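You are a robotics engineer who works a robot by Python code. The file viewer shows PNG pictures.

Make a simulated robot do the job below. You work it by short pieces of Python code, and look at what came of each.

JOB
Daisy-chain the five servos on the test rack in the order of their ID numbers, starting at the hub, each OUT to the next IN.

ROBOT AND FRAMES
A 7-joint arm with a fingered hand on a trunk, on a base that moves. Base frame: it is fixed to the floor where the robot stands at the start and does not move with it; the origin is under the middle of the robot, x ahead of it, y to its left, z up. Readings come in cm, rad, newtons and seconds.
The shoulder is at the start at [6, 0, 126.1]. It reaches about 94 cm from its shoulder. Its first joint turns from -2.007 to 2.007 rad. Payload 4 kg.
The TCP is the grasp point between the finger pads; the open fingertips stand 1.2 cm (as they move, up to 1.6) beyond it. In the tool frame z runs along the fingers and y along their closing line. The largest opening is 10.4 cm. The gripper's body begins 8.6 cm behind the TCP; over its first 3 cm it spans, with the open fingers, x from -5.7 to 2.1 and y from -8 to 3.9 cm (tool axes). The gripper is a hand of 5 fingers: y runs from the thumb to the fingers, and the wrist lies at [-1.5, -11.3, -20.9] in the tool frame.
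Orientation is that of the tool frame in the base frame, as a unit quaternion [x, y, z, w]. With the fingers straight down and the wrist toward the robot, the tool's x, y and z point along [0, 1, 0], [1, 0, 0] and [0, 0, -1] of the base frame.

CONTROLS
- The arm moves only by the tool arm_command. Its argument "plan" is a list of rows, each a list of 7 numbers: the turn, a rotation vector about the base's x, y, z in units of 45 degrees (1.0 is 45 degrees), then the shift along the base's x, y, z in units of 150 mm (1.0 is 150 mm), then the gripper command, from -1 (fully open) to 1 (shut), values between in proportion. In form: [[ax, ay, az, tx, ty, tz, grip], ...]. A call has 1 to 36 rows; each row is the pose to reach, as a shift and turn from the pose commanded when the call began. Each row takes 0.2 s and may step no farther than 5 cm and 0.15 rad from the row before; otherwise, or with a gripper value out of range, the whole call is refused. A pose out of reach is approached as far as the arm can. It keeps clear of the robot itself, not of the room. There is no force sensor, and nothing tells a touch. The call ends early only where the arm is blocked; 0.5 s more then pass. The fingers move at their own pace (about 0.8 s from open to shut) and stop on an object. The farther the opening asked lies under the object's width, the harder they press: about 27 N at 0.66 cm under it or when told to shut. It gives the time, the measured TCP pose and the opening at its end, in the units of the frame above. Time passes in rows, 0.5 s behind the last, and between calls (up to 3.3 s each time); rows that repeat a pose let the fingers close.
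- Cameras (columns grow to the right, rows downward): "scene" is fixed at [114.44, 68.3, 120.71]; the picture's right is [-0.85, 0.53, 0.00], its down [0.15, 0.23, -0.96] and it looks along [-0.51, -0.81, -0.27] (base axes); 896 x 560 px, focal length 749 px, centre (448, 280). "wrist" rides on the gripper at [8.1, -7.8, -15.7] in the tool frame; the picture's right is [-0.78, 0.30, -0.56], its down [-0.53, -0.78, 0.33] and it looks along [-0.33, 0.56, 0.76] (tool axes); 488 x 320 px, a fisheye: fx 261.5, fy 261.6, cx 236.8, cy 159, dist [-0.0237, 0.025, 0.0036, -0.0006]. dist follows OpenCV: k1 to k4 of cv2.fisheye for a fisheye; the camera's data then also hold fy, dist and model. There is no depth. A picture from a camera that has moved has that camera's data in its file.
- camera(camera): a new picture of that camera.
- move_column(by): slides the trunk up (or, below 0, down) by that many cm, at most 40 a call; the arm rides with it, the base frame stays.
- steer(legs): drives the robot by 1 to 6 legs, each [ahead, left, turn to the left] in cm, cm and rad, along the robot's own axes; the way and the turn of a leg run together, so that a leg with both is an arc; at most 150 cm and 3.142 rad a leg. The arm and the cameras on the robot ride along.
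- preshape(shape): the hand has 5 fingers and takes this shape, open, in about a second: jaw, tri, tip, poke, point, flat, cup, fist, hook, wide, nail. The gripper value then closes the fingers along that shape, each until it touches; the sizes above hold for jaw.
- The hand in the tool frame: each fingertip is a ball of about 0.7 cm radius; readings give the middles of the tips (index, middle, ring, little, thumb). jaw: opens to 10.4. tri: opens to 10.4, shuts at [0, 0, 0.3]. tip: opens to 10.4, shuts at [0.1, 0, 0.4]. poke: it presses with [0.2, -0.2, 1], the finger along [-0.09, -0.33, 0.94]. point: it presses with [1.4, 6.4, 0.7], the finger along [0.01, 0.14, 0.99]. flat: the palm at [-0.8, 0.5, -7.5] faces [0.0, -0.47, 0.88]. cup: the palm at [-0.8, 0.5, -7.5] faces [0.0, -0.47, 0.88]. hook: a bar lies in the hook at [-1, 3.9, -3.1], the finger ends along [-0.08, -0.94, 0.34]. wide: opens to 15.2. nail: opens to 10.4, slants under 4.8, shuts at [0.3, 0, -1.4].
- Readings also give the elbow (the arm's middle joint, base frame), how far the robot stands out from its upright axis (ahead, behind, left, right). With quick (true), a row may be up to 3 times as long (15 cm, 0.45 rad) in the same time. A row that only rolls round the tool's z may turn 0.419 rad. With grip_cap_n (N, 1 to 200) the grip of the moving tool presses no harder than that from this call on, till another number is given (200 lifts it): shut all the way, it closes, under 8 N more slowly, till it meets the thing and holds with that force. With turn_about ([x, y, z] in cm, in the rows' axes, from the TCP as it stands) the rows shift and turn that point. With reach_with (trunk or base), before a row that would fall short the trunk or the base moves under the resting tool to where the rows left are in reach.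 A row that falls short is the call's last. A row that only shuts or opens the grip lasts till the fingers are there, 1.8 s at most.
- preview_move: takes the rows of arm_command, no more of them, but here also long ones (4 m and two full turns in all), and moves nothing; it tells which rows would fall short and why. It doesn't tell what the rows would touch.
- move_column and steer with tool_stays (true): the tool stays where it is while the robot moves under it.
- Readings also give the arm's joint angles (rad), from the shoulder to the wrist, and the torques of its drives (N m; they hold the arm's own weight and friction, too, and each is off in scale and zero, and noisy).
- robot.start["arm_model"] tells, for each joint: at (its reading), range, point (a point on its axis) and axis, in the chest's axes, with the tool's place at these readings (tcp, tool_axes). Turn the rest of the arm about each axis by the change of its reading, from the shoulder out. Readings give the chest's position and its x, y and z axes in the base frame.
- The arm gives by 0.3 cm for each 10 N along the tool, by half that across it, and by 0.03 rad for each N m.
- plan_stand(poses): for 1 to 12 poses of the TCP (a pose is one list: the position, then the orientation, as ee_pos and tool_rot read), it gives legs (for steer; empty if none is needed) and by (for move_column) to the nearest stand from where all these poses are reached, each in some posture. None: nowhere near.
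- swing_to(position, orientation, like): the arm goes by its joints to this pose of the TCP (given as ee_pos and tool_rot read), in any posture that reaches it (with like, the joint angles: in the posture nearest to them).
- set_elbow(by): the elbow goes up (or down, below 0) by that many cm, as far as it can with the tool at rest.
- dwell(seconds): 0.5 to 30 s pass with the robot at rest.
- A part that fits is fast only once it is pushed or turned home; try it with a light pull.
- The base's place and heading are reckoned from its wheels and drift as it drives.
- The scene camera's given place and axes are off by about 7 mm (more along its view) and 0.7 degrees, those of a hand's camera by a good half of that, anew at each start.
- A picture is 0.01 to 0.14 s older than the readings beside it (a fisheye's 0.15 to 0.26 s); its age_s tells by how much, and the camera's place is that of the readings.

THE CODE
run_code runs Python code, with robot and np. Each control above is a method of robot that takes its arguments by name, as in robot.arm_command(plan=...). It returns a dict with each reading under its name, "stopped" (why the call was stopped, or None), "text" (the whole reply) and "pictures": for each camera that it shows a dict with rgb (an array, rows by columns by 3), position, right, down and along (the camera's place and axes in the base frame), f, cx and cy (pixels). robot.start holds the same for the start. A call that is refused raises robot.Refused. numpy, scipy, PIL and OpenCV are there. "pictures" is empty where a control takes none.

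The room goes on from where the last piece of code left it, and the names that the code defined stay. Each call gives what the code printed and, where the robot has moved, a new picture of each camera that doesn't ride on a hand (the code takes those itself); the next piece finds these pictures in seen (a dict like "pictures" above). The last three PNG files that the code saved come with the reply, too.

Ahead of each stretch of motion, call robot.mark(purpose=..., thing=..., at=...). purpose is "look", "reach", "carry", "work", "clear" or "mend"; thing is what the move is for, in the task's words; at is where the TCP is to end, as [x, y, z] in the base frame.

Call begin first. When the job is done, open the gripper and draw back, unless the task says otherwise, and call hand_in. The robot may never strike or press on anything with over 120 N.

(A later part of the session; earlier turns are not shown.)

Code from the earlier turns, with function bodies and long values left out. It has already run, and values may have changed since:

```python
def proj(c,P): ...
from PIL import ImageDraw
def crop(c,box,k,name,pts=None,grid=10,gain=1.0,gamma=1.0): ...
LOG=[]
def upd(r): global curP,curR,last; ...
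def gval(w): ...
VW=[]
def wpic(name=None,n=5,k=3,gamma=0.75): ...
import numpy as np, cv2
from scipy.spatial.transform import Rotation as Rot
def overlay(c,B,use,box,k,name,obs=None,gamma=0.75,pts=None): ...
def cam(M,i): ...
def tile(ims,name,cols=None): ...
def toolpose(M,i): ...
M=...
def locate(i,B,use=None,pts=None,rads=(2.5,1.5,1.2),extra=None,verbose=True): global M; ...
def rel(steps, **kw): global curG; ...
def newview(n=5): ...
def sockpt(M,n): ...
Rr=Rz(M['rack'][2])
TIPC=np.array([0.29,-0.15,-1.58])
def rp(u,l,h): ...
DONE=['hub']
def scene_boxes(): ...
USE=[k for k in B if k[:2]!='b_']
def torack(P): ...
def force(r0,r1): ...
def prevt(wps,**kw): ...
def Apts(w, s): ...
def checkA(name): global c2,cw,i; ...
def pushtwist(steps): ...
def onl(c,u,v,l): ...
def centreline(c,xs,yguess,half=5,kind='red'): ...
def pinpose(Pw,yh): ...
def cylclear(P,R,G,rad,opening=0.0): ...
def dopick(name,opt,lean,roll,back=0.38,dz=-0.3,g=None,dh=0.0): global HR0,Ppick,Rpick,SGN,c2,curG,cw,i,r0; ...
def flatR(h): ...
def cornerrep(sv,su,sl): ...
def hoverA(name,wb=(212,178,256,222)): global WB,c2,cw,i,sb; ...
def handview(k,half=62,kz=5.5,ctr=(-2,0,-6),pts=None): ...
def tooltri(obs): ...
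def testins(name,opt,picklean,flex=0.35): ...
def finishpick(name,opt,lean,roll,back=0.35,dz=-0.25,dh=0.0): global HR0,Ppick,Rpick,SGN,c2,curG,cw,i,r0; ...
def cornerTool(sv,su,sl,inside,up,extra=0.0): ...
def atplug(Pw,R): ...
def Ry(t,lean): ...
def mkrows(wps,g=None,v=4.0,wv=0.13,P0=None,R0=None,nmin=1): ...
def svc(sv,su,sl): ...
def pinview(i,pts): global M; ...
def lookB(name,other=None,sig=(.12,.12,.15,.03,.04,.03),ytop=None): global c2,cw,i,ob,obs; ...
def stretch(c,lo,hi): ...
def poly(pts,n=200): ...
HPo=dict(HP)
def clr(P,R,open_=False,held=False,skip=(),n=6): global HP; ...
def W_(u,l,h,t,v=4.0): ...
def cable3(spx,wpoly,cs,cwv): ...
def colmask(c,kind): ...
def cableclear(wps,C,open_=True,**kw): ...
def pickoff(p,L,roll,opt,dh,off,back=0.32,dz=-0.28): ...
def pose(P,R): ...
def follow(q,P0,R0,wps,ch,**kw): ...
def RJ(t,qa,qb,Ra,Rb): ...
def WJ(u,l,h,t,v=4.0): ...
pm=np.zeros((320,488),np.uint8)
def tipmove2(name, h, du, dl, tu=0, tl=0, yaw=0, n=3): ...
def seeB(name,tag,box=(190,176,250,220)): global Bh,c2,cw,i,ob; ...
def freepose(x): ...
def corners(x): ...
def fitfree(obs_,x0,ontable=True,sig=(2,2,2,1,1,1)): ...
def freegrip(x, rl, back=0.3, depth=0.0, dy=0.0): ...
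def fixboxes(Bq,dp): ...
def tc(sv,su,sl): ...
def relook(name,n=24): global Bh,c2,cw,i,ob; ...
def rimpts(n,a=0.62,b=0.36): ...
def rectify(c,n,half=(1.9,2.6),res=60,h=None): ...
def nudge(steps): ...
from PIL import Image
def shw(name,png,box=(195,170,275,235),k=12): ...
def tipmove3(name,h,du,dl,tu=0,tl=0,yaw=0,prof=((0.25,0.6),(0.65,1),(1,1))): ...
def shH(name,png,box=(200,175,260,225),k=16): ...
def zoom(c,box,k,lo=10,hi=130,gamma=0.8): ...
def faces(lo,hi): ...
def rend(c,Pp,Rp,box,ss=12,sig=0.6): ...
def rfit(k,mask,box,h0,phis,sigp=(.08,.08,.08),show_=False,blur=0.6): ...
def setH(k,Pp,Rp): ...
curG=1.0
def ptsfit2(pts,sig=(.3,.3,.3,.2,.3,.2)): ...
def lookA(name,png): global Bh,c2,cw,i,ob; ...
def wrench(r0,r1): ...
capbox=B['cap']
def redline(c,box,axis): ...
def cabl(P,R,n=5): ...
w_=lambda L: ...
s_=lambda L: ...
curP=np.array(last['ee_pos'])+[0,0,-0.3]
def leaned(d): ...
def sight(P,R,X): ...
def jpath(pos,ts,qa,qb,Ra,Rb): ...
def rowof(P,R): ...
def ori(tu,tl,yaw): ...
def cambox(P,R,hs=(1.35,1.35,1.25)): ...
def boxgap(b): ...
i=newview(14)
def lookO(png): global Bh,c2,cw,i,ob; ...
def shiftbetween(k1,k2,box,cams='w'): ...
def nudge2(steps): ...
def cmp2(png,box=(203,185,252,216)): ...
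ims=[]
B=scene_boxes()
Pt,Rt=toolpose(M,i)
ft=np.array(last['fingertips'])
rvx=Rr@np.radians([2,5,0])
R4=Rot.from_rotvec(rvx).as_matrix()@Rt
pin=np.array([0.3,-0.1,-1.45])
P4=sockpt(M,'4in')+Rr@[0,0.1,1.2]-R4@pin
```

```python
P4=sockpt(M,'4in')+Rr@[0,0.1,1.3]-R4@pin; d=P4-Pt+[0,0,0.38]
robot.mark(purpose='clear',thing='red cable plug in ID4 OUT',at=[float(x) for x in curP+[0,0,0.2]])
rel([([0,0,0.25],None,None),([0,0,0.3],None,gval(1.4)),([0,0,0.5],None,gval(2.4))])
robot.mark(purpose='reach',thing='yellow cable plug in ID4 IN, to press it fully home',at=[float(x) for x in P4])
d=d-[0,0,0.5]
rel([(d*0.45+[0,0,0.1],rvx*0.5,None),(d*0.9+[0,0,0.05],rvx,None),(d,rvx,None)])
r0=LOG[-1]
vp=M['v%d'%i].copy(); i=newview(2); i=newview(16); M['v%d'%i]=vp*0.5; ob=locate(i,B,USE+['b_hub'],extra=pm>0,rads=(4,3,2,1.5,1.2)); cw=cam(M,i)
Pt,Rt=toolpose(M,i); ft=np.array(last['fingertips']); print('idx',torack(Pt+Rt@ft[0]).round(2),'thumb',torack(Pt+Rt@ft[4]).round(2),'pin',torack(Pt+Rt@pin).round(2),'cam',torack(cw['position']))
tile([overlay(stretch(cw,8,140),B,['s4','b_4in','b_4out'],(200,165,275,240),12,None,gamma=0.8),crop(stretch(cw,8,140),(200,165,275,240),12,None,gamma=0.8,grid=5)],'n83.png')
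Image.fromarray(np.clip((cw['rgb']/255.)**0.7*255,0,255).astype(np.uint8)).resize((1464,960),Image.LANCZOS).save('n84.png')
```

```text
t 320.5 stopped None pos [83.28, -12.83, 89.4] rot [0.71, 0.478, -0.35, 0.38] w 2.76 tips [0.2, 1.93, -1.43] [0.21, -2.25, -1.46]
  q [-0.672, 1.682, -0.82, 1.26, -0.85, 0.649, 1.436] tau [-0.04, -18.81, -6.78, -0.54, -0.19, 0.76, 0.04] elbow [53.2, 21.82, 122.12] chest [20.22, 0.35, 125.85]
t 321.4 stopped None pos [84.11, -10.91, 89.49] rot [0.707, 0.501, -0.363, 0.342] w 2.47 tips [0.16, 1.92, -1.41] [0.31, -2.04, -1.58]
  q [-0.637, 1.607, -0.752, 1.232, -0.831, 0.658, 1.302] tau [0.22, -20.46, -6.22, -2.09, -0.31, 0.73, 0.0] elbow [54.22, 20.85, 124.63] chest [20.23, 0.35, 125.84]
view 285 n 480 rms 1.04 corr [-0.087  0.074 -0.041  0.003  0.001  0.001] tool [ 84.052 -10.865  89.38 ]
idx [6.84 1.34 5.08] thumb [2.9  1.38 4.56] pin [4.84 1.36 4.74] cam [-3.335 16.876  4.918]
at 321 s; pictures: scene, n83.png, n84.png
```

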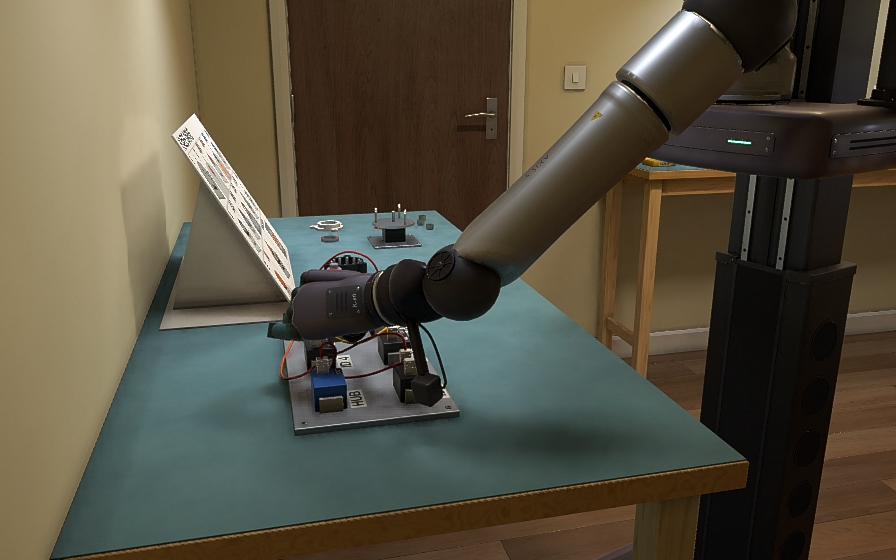

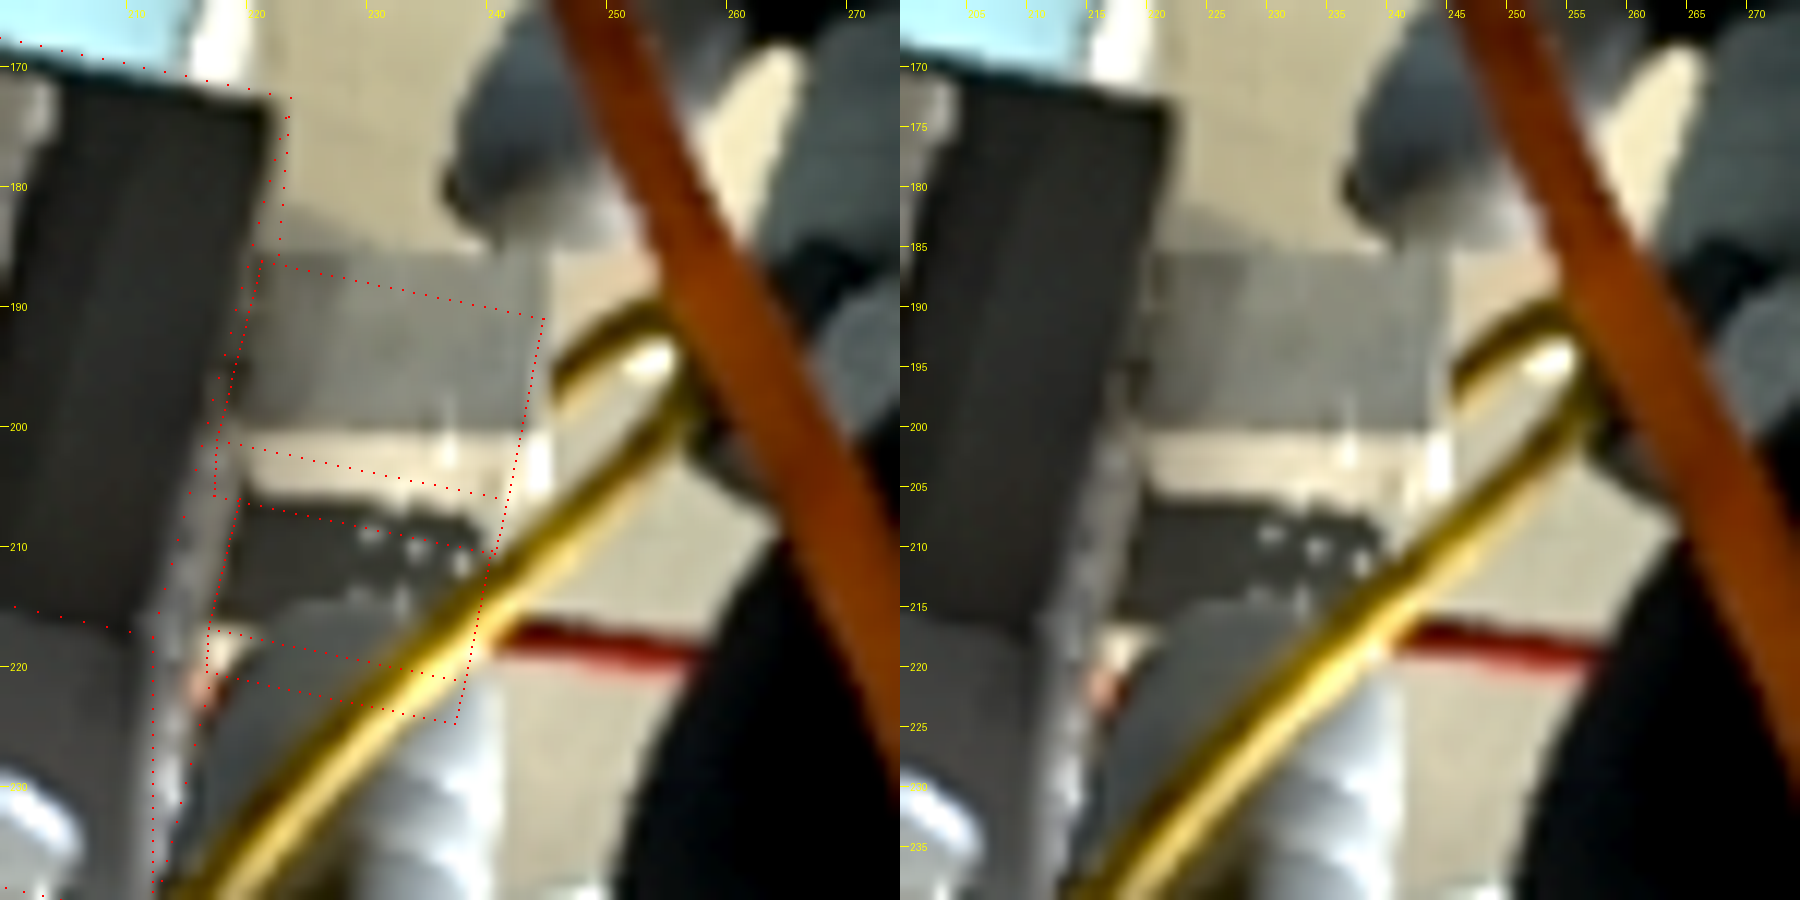

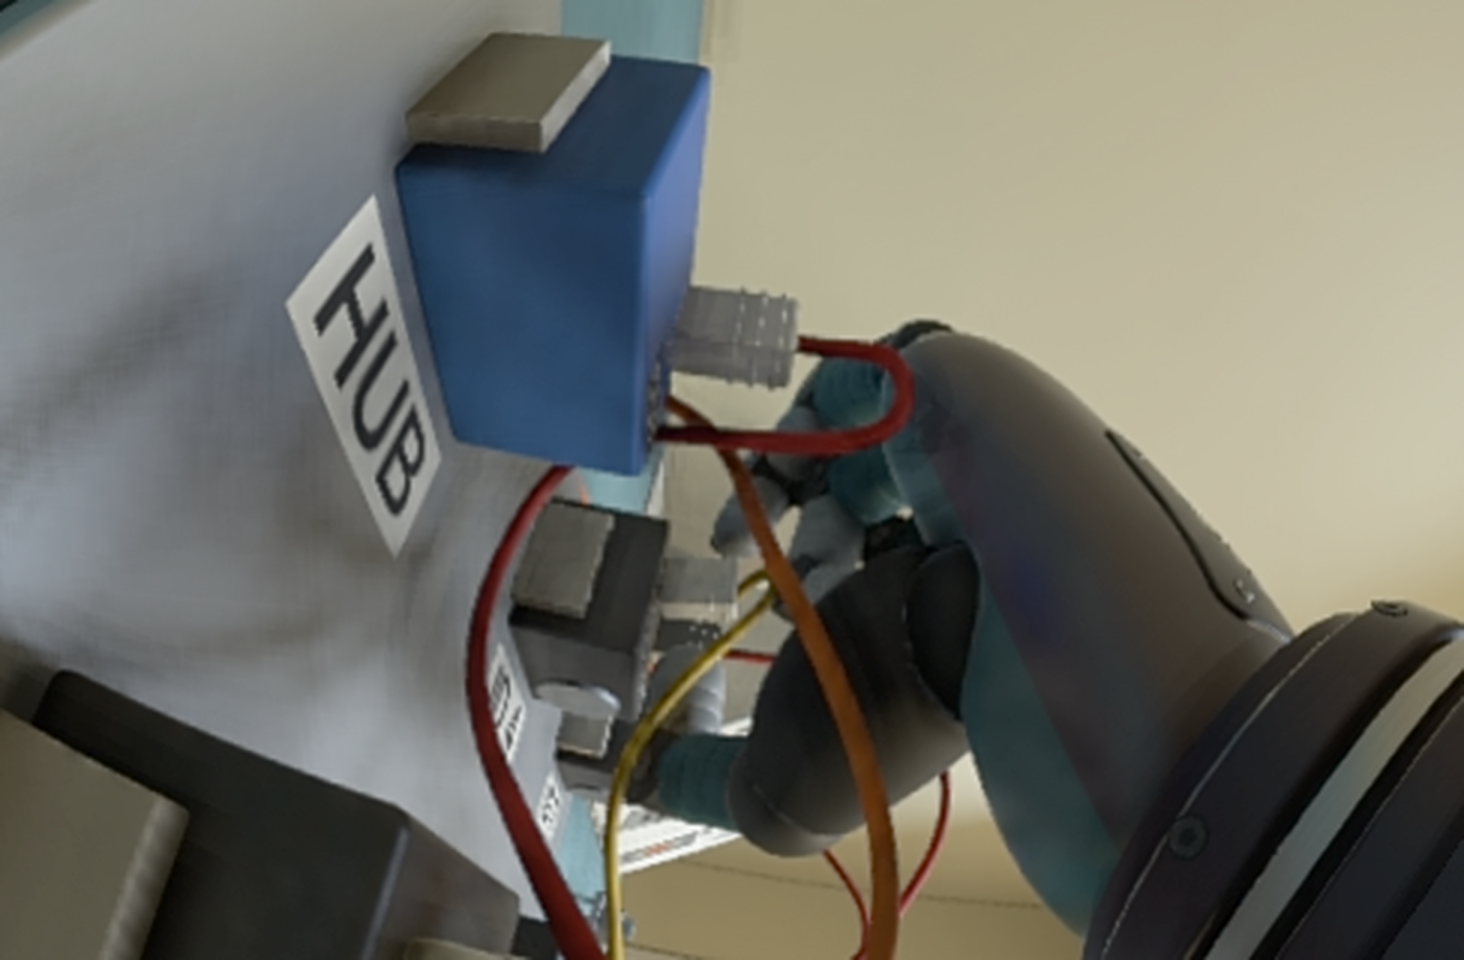

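```python
import inspect
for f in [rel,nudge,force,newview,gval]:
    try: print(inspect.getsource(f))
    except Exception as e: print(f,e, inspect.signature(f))
print(curP,curG,len(LOG))
print(LOG[-1].keys() if isinstance(LOG[-1],dict) else LOG[-1])
```

```text
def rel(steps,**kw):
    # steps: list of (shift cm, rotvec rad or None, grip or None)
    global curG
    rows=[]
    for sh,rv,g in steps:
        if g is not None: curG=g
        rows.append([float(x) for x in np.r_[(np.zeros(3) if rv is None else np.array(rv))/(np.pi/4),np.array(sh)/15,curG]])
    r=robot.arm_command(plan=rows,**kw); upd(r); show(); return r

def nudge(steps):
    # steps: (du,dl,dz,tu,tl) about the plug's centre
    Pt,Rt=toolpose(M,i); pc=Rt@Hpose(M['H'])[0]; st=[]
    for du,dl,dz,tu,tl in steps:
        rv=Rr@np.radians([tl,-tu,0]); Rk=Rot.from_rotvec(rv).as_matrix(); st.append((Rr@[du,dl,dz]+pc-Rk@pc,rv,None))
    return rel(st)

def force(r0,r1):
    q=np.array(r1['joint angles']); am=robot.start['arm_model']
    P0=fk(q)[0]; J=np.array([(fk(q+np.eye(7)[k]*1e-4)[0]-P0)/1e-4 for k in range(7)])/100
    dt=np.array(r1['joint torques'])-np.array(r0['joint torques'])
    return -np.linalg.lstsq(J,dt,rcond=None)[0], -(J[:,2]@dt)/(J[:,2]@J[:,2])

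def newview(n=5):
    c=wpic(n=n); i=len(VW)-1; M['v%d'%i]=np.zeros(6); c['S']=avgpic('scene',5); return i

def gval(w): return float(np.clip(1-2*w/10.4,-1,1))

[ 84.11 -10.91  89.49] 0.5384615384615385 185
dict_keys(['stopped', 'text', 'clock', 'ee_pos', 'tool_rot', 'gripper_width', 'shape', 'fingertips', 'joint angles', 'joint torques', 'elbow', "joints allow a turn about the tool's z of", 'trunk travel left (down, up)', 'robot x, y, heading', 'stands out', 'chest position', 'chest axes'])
at 321 s; pictures: none, as the robot has not moved
```

```python
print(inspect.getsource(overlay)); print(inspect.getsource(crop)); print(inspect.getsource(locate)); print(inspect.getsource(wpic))
print(i,len(VW))
overlay(cam(M,i),B,['s4','b_4in','b_4out'],(150,60,400,260),5,'w_now.png')
print(LOG[-1]['text'])
```

```text
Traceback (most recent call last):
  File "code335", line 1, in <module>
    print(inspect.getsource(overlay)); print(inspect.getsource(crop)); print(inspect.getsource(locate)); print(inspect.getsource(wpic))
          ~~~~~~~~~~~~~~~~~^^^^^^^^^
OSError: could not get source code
at 321 s; pictures: none, as the robot has not moved
```

```python
print(i,len(VW))
print(LOG[-1]['text'])
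c=cam(M,i); print(c.keys())
from PIL import Image
Image.fromarray(np.clip(c['rgb'],0,255).astype(np.uint8)).resize((488*3,320*3),Image.LANCZOS).save('w_now.png')
```

```text
285 286
clock: 321.4
ee_pos: [84.11, -10.91, 89.49]
tool_rot: [0.707, 0.501, -0.363, 0.342]
gripper_width: 2.47
shape: nail
fingertips: [[0.16, 1.92, -1.41], [-0.9, -0.37, -4.84], [-2.45, -0.72, -5.55], [-3.77, -0.79, -6.21], [0.31, -2.04, -1.58]]
joint angles: [-0.637, 1.607, -0.752, 1.232, -0.831, 0.658, 1.302]
joint torques: [0.22, -20.46, -6.22, -2.09, -0.31, 0.73, 0.0]
elbow: [54.22, 20.85, 124.63]
joints allow a turn about the tool's z of: [1.047, -2.094]
trunk travel left (down, up): [-83.9, 15.1]
robot x, y, heading: [20.1, 0.23, 0.003]
stands out: [70.8, 27.6, 29.1, 27.6]
chest position: [20.23, 0.35, 125.84]
chest axes: [[1.0, -0.0031, -0.0019], [0.0031, 1.0, -0.0014], [0.0019, 0.0014, 1.0]]
dict_keys(['position', 'right', 'down', 'along', 'f', 'cx', 'cy', 'fy', 'dist', 'model', 'age_s', 'rgb', 'P', 'R', 'tips', 'S'])
at 321 s; pictures: w_now.png
```

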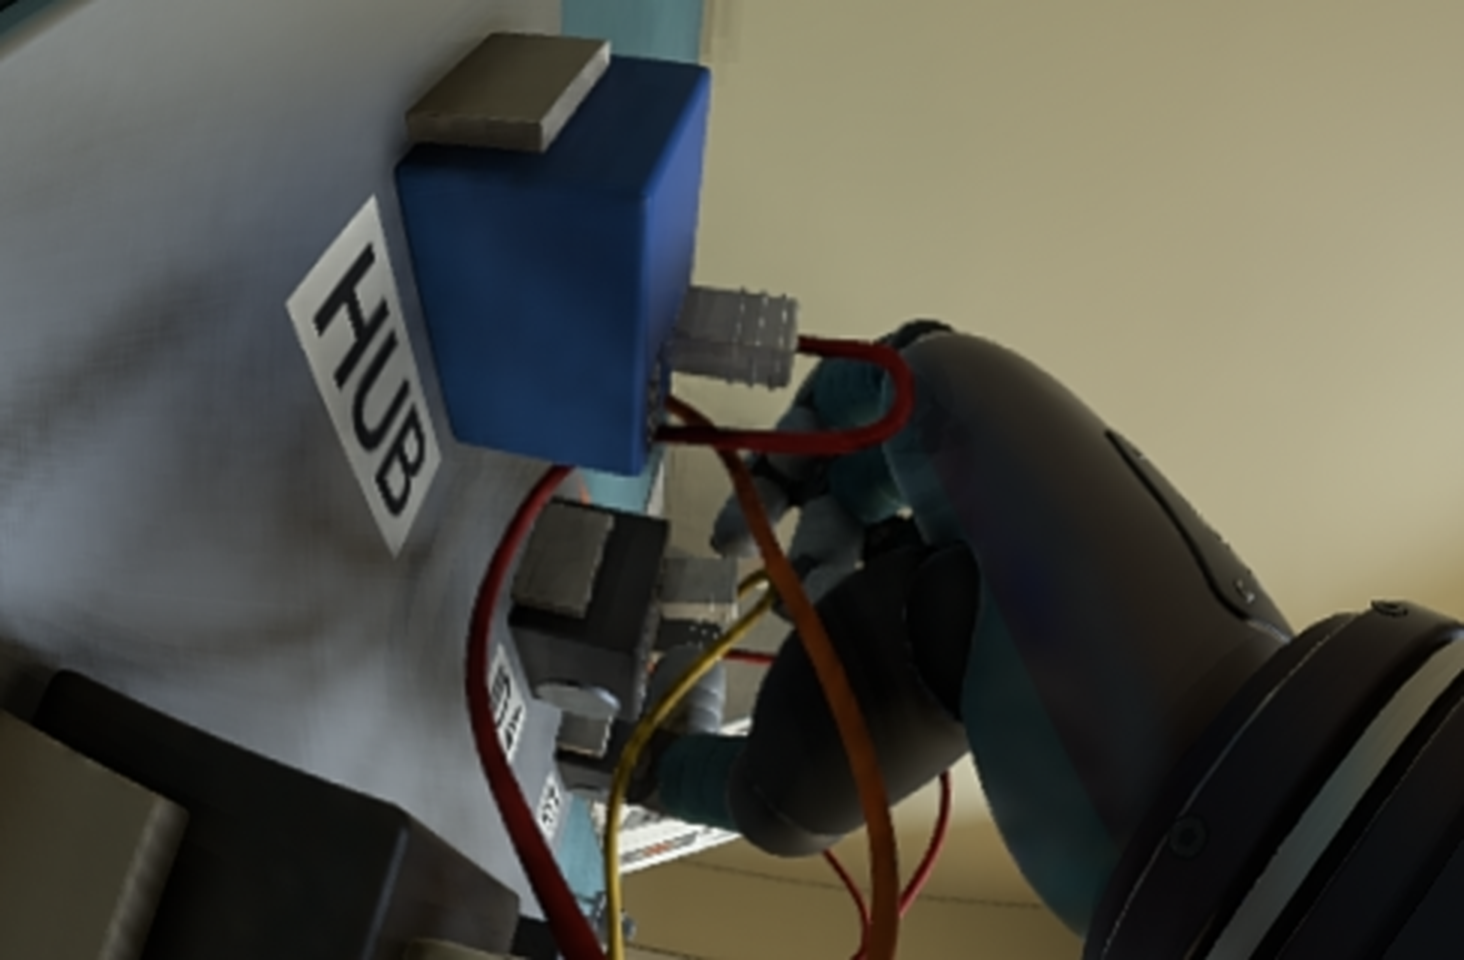

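```python
overlay(cam(M,i),B,['s4','b_4in','b_4out'],(195,155,275,245),11,'w_a.png')
crop(cam(M,i),(195,155,275,245),11,'w_b.png',grid=0,gamma=0.6)
print(B['b_4in'])
```

```text
(array([84.305, -9.552, 89.448]), array([[ 0.   ,  0.952, -0.307],
       [ 0.   , -0.307, -0.952],
       [-1.   ,  0.   , -0.   ]]), array([0.805, 0.58 , 0.35 ]))
at 321 s; pictures: w_a.png, w_b.png
```

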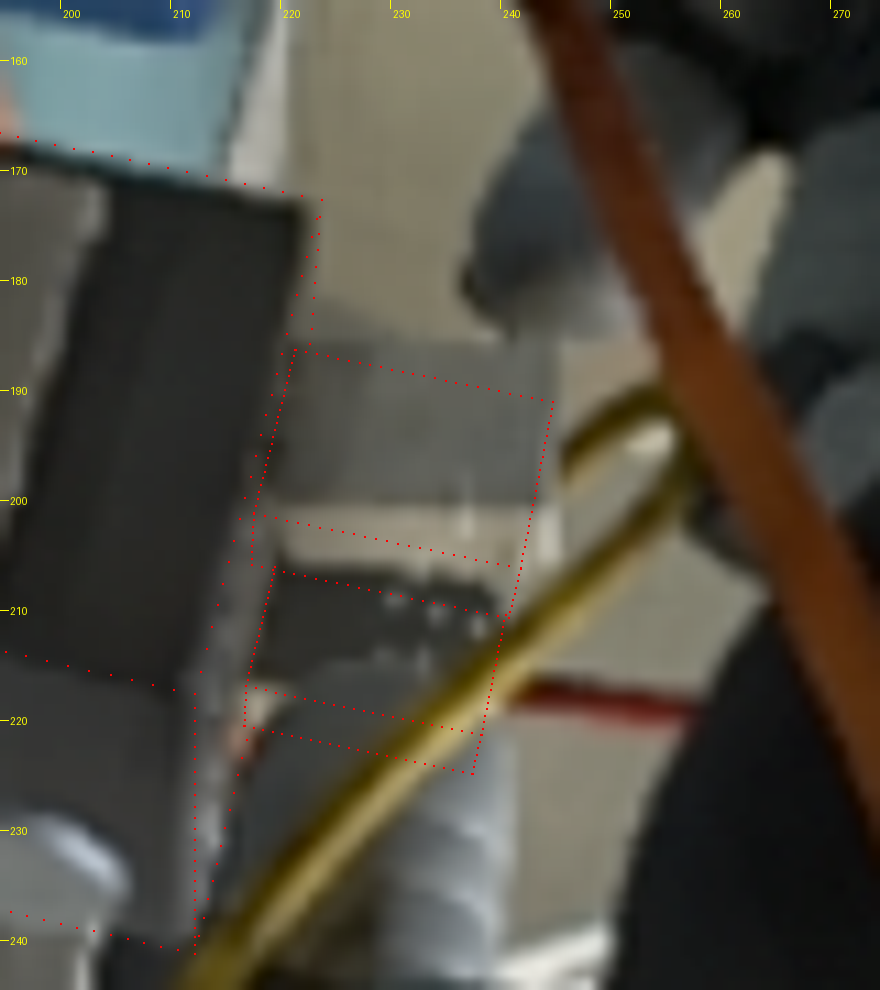

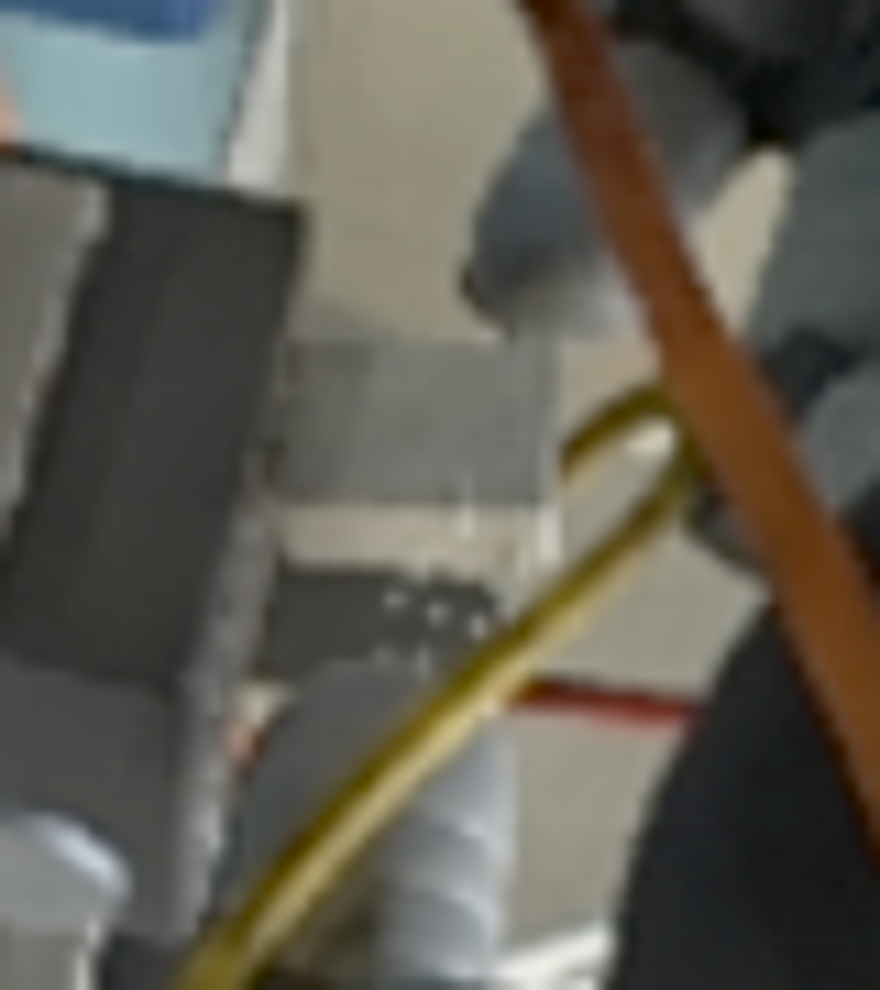

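```python
robot.mark(purpose='work',thing='yellow cable plug in ID4 IN: press it fully home',at=[84.11,-10.91,89.0])
r=rel([((0,0,0),None,1.0)],grip_cap_n=22)
i=newview(6)
pm_=None
print(force(r0,LOG[-1]))
try:
    locate(i,B,USE+['b_hub'],extra=pm>0,rads=(4,3,2,1.5,1.2))
except Exception as e: print(e)
overlay(cam(M,i),B,['s4','b_4in','b_4out'],(195,155,275,245),11,'w_a.png')
```

```text
t 323.1 stopped None pos [84.06, -10.95, 89.53] rot [0.707, 0.502, -0.363, 0.341] w 0.71 tips [0.36, 0.9, -1.46] [0.26, -1.14, -1.63]
  q [-0.637, 1.607, -0.752, 1.234, -0.831, 0.658, 1.302] tau [-0.37, -19.84, -6.0, -2.49, -0.4, 0.39, 0.07] elbow [54.35, 20.91, 124.77] chest [20.21, 0.35, 125.85]
(array([-0.757, -0.366,  1.37 ]), np.float64(0.9909048301789524))
view 286 n 501 rms 1.04 corr [-0.069 -0.001 -0.067  0.002  0.001 -0.001] tool [ 84.046 -10.85   89.44 ]
at 323 s; pictures: scene, w_a.png
```

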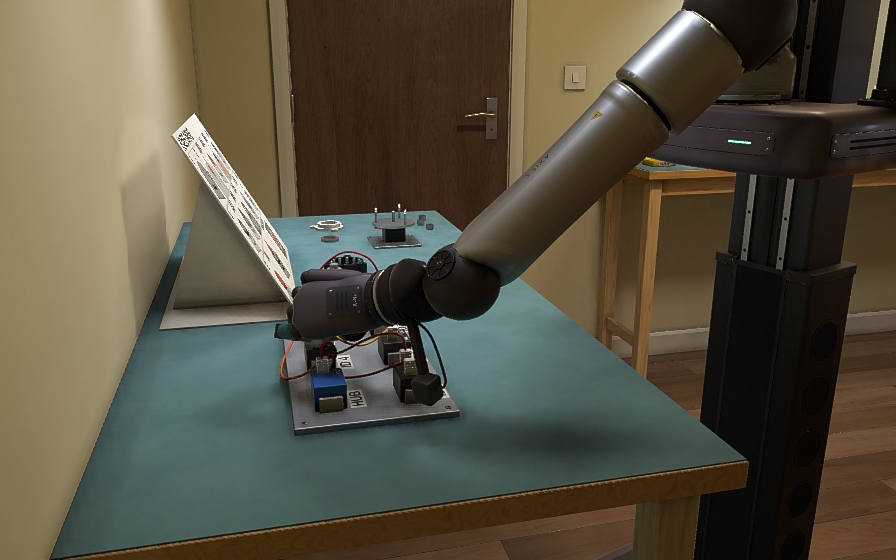

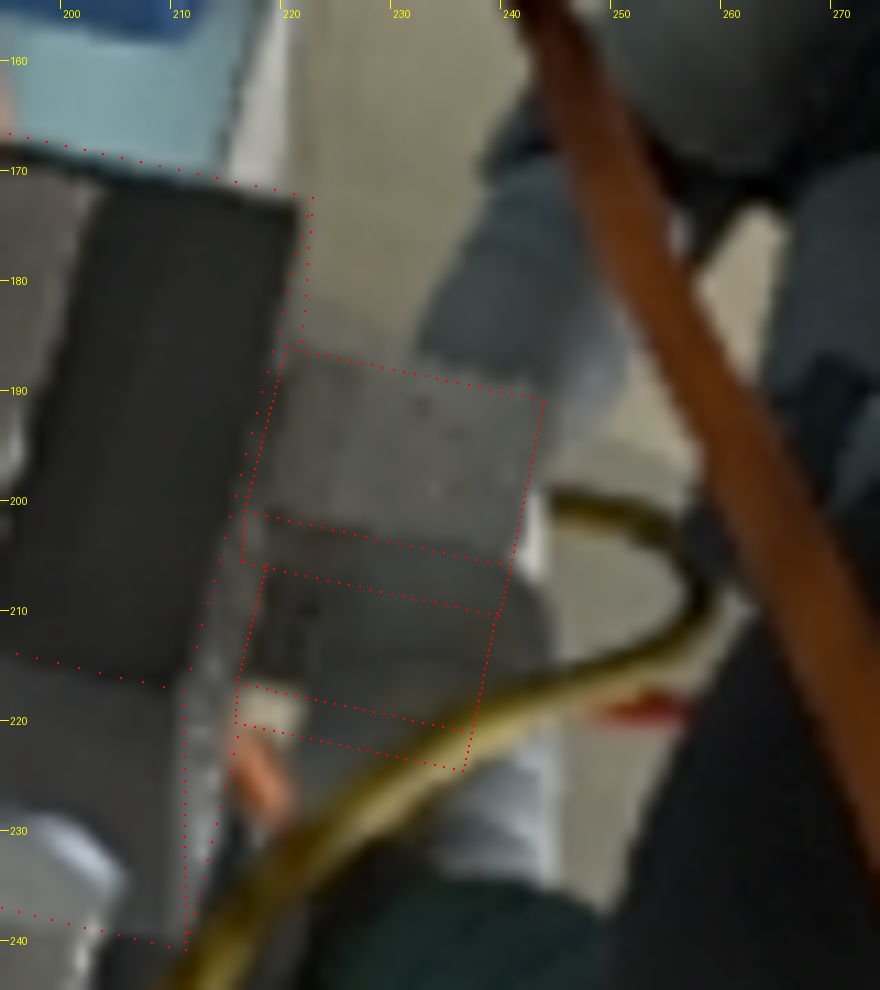

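```python
r1=LOG[-1]
r=rel([((0,0,-0.17),None,None),((0,0,-0.34),None,None),((0,0,-0.5),None,None)])
i=newview(6)
print(force(r0,LOG[-1]),force(r1,LOG[-1]))
locate(i,B,USE+['b_hub'],extra=pm>0,rads=(4,3,2,1.5,1.2))
overlay(cam(M,i),B,['s4','b_4in','b_4out'],(195,155,275,245),11,'w_a.png')
crop(cam(M,i),(195,155,275,245),11,'w_b.png',grid=0,gamma=0.55)
```

```text
t 324.1 stopped None pos [84.15, -10.97, 89.38] rot [0.707, 0.501, -0.361, 0.343] w 0.6 tips [0.36, 0.9, -1.46] [0.18, -1.19, -1.61]
  q [-0.635, 1.613, -0.752, 1.225, -0.831, 0.661, 1.304] tau [-0.13, -16.23, -2.42, -1.99, 0.46, -0.67, 0.19] elbow [54.13, 20.55, 124.63] chest [20.15, 0.25, 125.91]
(array([-0.059, -0.078,  9.473]), np.float64(9.448216004834158)) (array([0.696, 0.292, 8.101]), np.float64(8.458000238412298))
view 287 n 473 rms 0.92 corr [-0.067 -0.011 -0.056  0.001  0.001 -0.003] tool [ 84.108 -10.839  89.337]
at 324 s; pictures: scene, w_a.png, w_b.png
```

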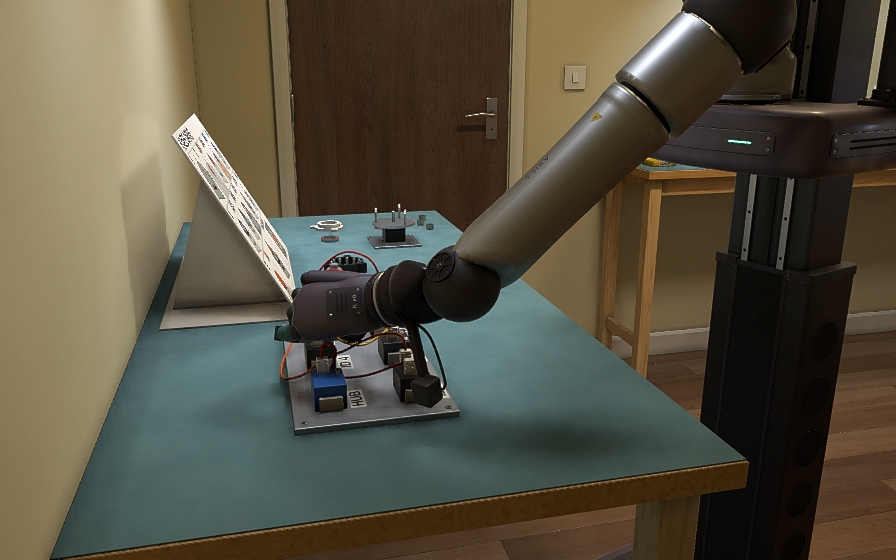

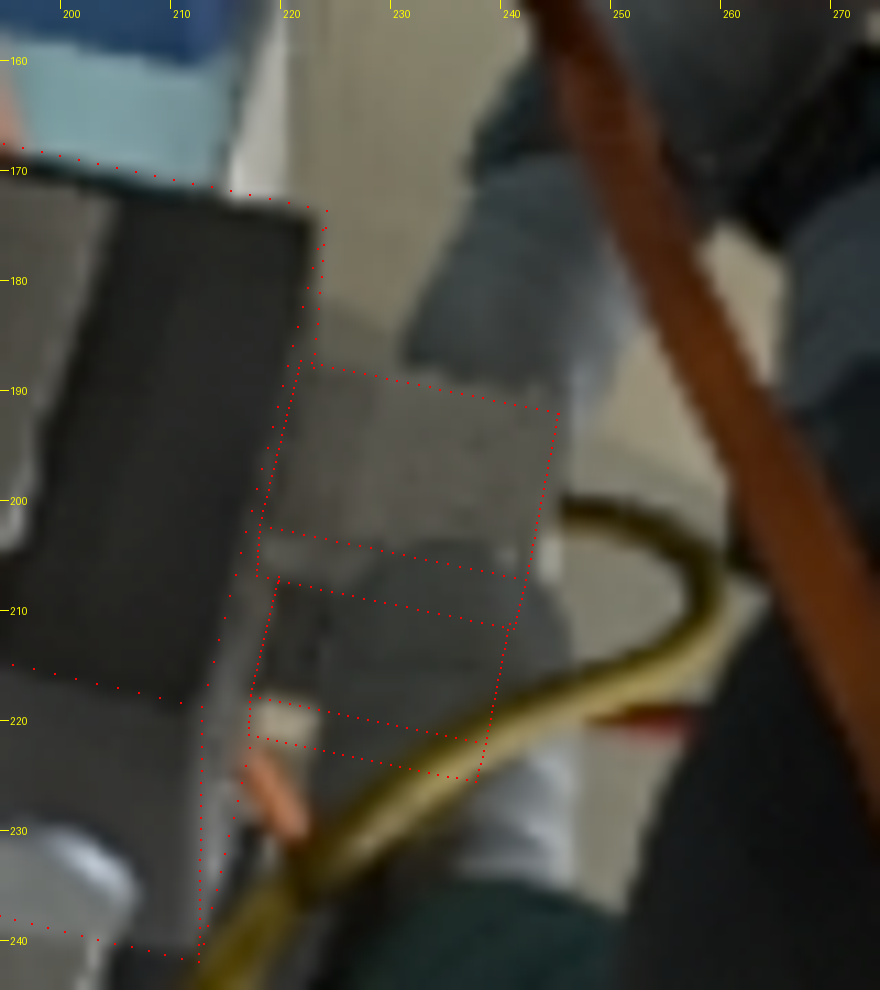

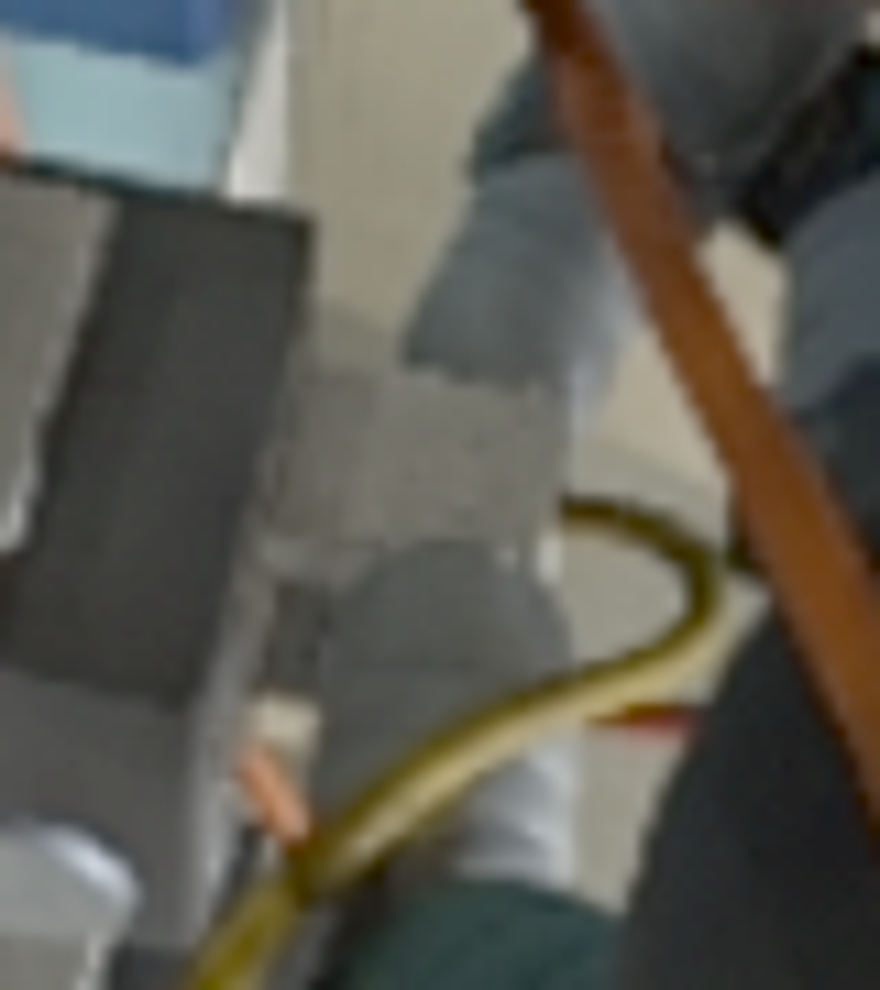

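```python
c=cam(M,i)
j=newview(20); M['v%d'%j]=M['v%d'%i].copy()
c=cam(M,j)
im=np.array(c['rgb'],float)
def st(c,box,k,lo,hi):
    a=np.array(c['rgb'],float)[box[1]:box[3],box[0]:box[2]]
    a=np.clip((a-lo)/(hi-lo),0,1)*255
    return Image.fromarray(a.astype(np.uint8)).resize((a.shape[1]*k,a.shape[0]*k),Image.BICUBIC)
ims=[st(cam(M,k),(205,165,265,230),9,20,125) for k in (285,286,j)]
W=Image.new('RGB',(sum(x.width for x in ims),ims[0].height))
x0=0
for x in ims: W.paste(x,(x0,0)); x0+=x.width
W.save('w_c.png')
np.set_printoptions(linewidth=200)
g=im.mean(2)
for y in (184,186,190,193,196,199,202,205): print(y,np.round(g[y,214:250]).astype(int))
```

```text
184 [22 22 22 22 22 22 21 21 29 45 61 61 61 63 68 74 78 65 45 34 36 38 39 40 42 41 38 36 35 37 38 42 49 54 61 71]
186 [21 22 22 22 22 22 21 31 38 49 61 63 63 63 63 64 63 46 31 31 33 35 36 37 39 39 38 36 35 35 39 45 52 61 67 71]
190 [22 22 22 22 22 24 28 35 38 41 45 46 48 48 49 57 62 62 62 64 65 60 58 58 59 54 48 44 44 57 51 46 58 88 89 88]
193 [ 21  21  21  21  22  26  31  30  38  46  47  49  50  50  53  58  59  59  58  57  57  58  58  58  57  58  58  56  53  55  56  58  69 100 101 104]
196 [19 19 19 19 28 38 33 37 42 46 49 49 50 52 56 59 58 57 58 60 58 60 60 58 56 56 56 57 58 57 56 60 72 92 93 92]
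199 [18 18 17 20 27 35 31 39 42 44 50 50 53 57 60 58 57 57 57 58 58 59 59 58 56 54 53 54 58 57 60 56 53 78 83 86]
202 [18 17 19 30 35 32 36 36 38 41 44 46 52 57 60 59 55 54 55 57 58 55 51 48 52 54 55 55 55 57 67 59 33 30 28 24]
205 [ 18  17  27  32  44  59  58  56  51  46  45  45  48  49  47  38  38  37  36  36  36  36  37  37  37  43  65  74  52  69 118 125  92  90  91  91]
at 324 s; pictures: w_c.png
```

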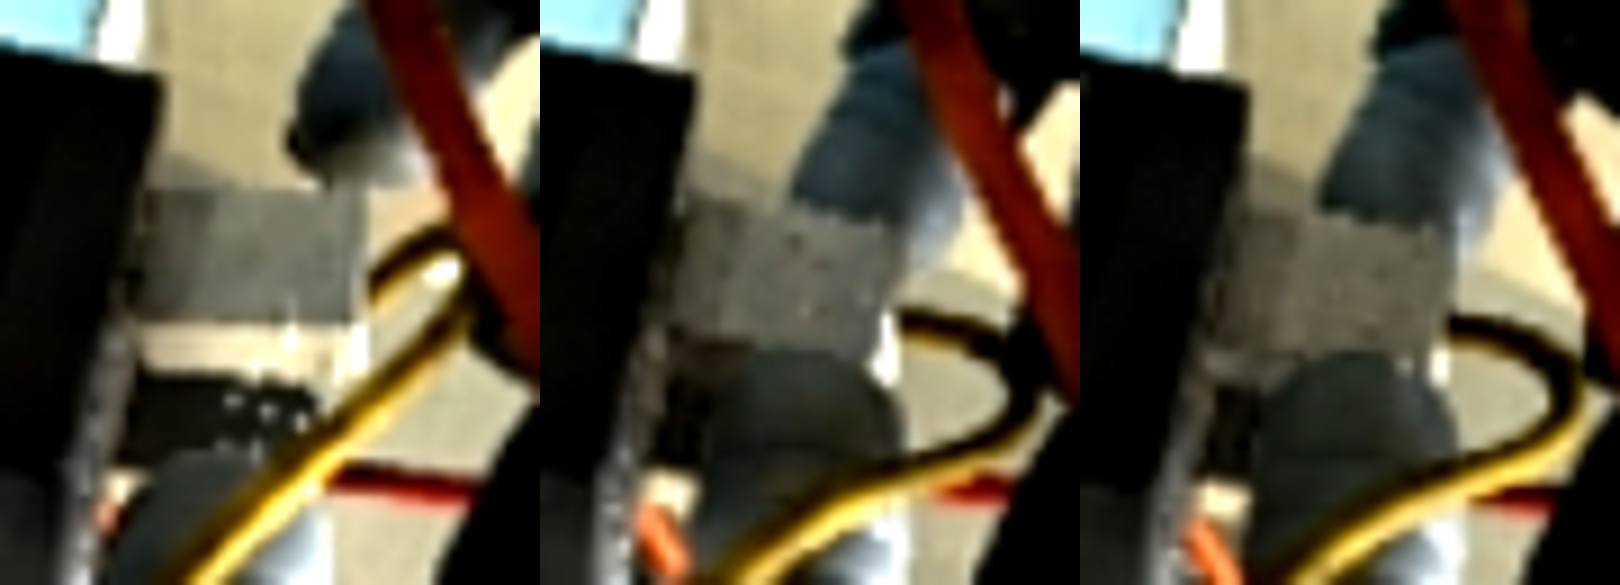

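```python
r=rel([((0,0,-0.15),None,None),((0,0,-0.3),None,None)])
i=newview(16)
print(force(r0,LOG[-1]),force(r1,LOG[-1]))
locate(i,B,USE+['b_hub'],extra=pm>0,rads=(4,3,2,1.5,1.2))
overlay(cam(M,i),B,['s4','b_4in','b_4out'],(195,155,275,245),11,'w_a.png')
ims=[st(cam(M,k),(205,165,265,230),9,20,125) for k in (286,j,i)]
W=Image.new('RGB',(sum(x.width for x in ims),ims[0].height))
x0=0
for x in ims: W.paste(x,(x0,0)); x0+=x.width
W.save('w_c.png')
g=np.array(cam(M,i)['rgb'],float).mean(2)
for y in (178,184,186,190,193,196,199,202,205): print(y,np.round(g[y,214:252]).astype(int))
```

```text
t 324.9 stopped None pos [84.0, -10.97, 89.27] rot [0.708, 0.5, -0.361, 0.343] w 0.6 tips [0.36, 0.9, -1.46] [-0.02, -1.29, -1.7]
  q [-0.632, 1.62, -0.75, 1.216, -0.827, 0.667, 1.304] tau [-0.82, -15.26, -0.72, -2.61, 0.59, -1.38, 0.28] elbow [54.32, 20.83, 123.94] chest [20.16, 0.2, 125.86]
(array([-0.698, -1.193, 12.924]), np.float64(12.658717295858363)) (array([ 0.053, -0.822, 11.548]), np.float64(11.666100209230757))
view 289 n 490 rms 1.02 corr [ 0.039 -0.005 -0.067  0.002 -0.     0.001] tool [ 84.112 -10.872  89.18 ]
178 [19 20 20 20 20 20 20 20 19 18 15 23 67 88 86 85 86 87 89 91 79 58 44 42 42 39 38 38 37 36 36 37 37 39 44 51 59 67]
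184 [22 22 22 22 22 22 22 22 21 22 30 43 54 59 63 71 74 57 36 28 31 35 37 37 38 36 36 36 36 36 36 40 46 53 61 72 84 98]
186 [ 22  22  22  22  22  22  22  22  19  26  42  52  57  58  58  56  53  34  19  25  29  31  33  35  34  35  35  35  35  37  40  44  50  58  66  71  80 101]
190 [ 23  23  23  23  23  23  24  24  26  28  32  42  45  46  49  49  48  54  61  60  58  58  56  49  36  38  43  43  37  39  42  47  57  68  82  88  97 119]
193 [ 22  22  22  23  24  24  25  28  28  30  35  42  43  44  47  47  53  57  58  57  55  55  54  53  53  56  57  54  51  47  48  48  46  53  81 100 109 113]
196 [22 21 22 22 22 23 27 39 36 32 41 42 45 46 47 48 56 60 59 55 53 54 54 54 53 57 57 55 52 50 51 50 52 66 82 88 86 87]
199 [21 20 20 20 21 23 30 27 27 32 41 43 47 48 49 55 58 57 55 57 58 57 55 54 53 56 57 57 56 56 55 55 67 92 90 88 89 87]
202 [20 20 19 20 22 25 32 34 37 39 36 37 41 46 50 56 55 54 54 53 52 51 52 53 52 52 51 52 51 57 54 60 68 44 28 22 20 16]
205 [ 19  19  19  20  25  32  37  45  47  45  44  39  37  39  42  44  43  39  36  36  32  33  35  35  35  36  39  43  49  49  48  76 110  88  84  86  89  89]
at 325 s; pictures: scene, w_a.png, w_c.png
```

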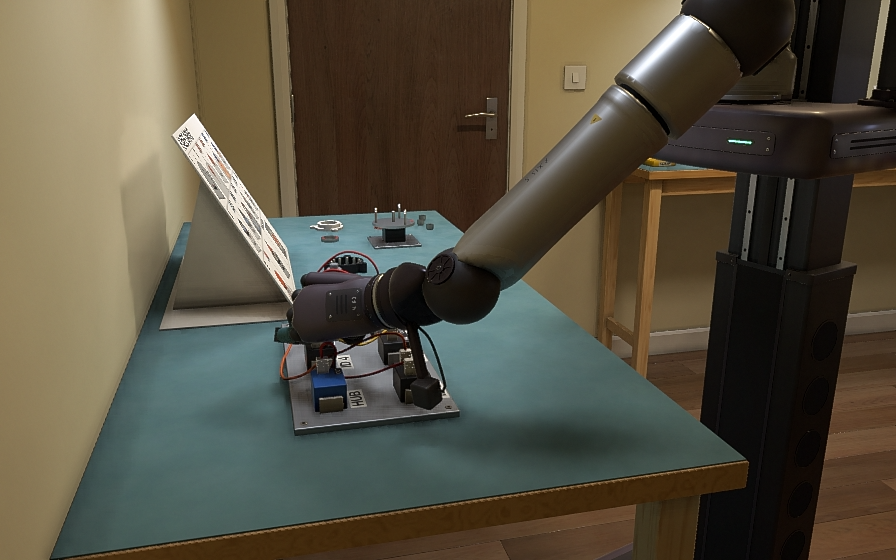

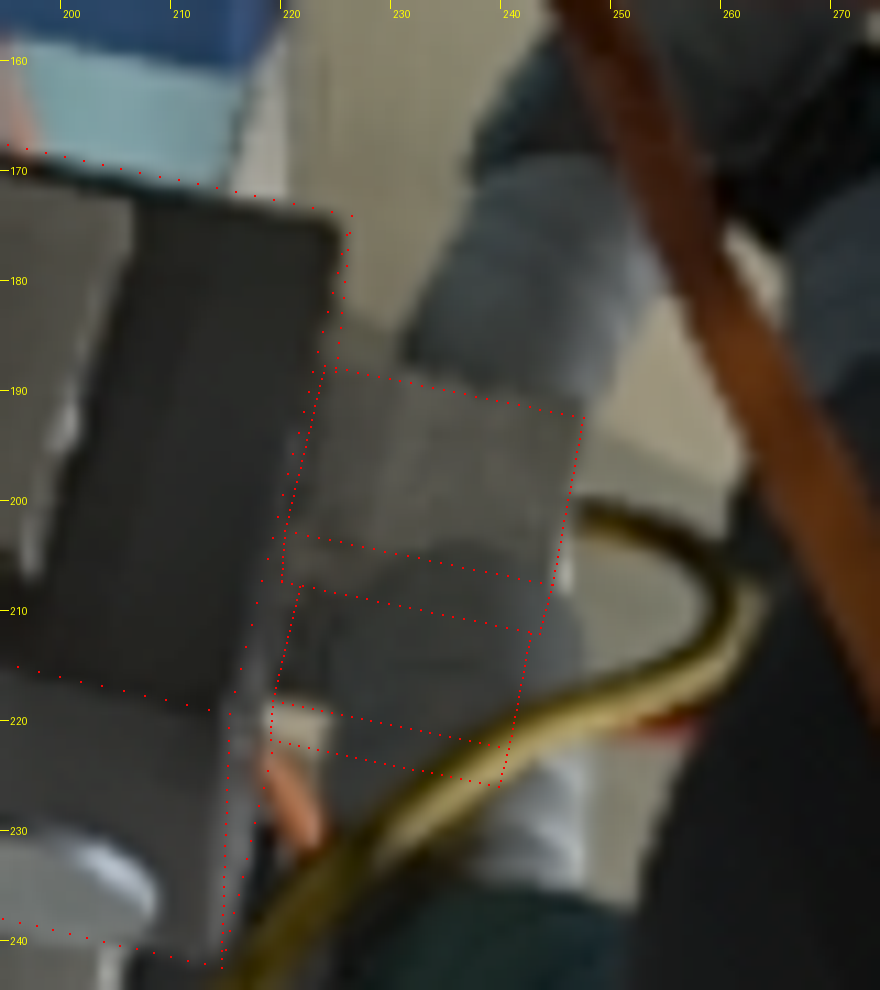

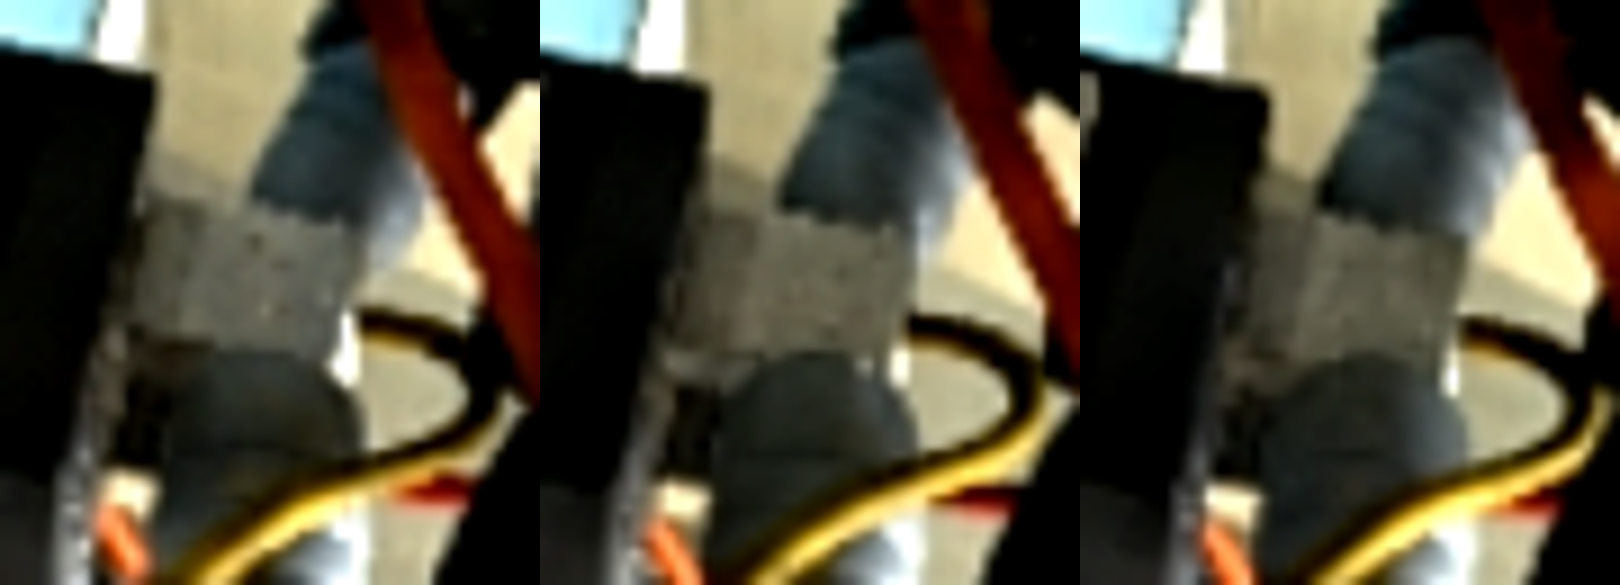

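```python
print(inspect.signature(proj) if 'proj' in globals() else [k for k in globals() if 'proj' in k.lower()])
def edge(g,y,x0,x1):
    row=g[y,x0:x1]; d=np.abs(np.diff(row)); k=np.argmax(d); lo=max(k-1,0); hi=min(k+2,len(d)); w=d[lo:hi]
    return x0+0.5+ (np.arange(lo,hi)*w).sum()/w.sum()
def hat(c,px,py,l):
    # height above the table where the ray through the pixel meets the rack plane l=const
    from scipy.optimize import least_squares
    s=least_squares(lambda p: np.ravel(proj(c,np.array([rp(p[0],l,p[1])])))[:2]-[px,py],[5,4.5]); return s.x
for k in (285,286,288,289):
    c=cam(M,k); g=np.array(c['rgb'],float).mean(2)
    e=[hat(c,edge(g,y,216,230),y,2.3)[1] for y in (177,178,179,180)]
    p=[hat(c,edge(g,y,242,251),y,1.64)[1] for y in (194,195,196,197,198)]
    print(k,np.round(e,3),np.round(p,3),round(np.mean(p)-np.mean(e),3))
c=cam(M,285); g=np.array(c['rgb'],float).mean(2)
print([np.round(hat(c,edge(g,y,236,244),y,-0.93),3) for y in (208,209,210)])
print(torack(B['s4'][0]),B['s4'][2])
```

```text
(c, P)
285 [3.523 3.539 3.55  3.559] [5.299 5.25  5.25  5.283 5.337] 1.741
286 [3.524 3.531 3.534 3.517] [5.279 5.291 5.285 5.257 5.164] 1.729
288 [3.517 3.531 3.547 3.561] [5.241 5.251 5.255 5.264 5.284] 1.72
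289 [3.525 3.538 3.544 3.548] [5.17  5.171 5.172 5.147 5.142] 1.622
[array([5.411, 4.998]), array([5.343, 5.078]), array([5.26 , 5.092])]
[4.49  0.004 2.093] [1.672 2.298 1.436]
at 325 s; pictures: none, as the robot has not moved
```

```python
print([k for k in B])
c=cam(M,289)
overlay(c,B,['hub','b_hub'] if 'hub' in B else ['b_hub'],(205,80,285,150),12,'w_a.png')
st(c,(205,80,285,150),12,10,130).save('w_b.png')
for k in ('b_hub',)+tuple(x for x in B if x in('hub','sh','s0','shub')): print(k,torack(B[k][0]),B[k][2])
```

```text
['plate', 'shub', 'khub1', 'khub-1', 's4', 'k41', 'k4-1', 's2', 'k21', 'k2-1', 's1', 'k11', 'k1-1', 's5', 'k51', 'k5-1', 's3', 'k31', 'k3-1', 'b_hub', 'b_1in', 'b_1out', 'b_2in', 'b_3in', 'b_2out', 'b_3out', 'b_4in', 'b_5in', 'b_4out', 'cap']
b_hub [4.899 9.195 4.344] [0.805 0.58  0.35 ]
shub [ 4.49  10.48   2.093] [1.672 2.298 1.436]
at 325 s; pictures: w_a.png, w_b.png
```

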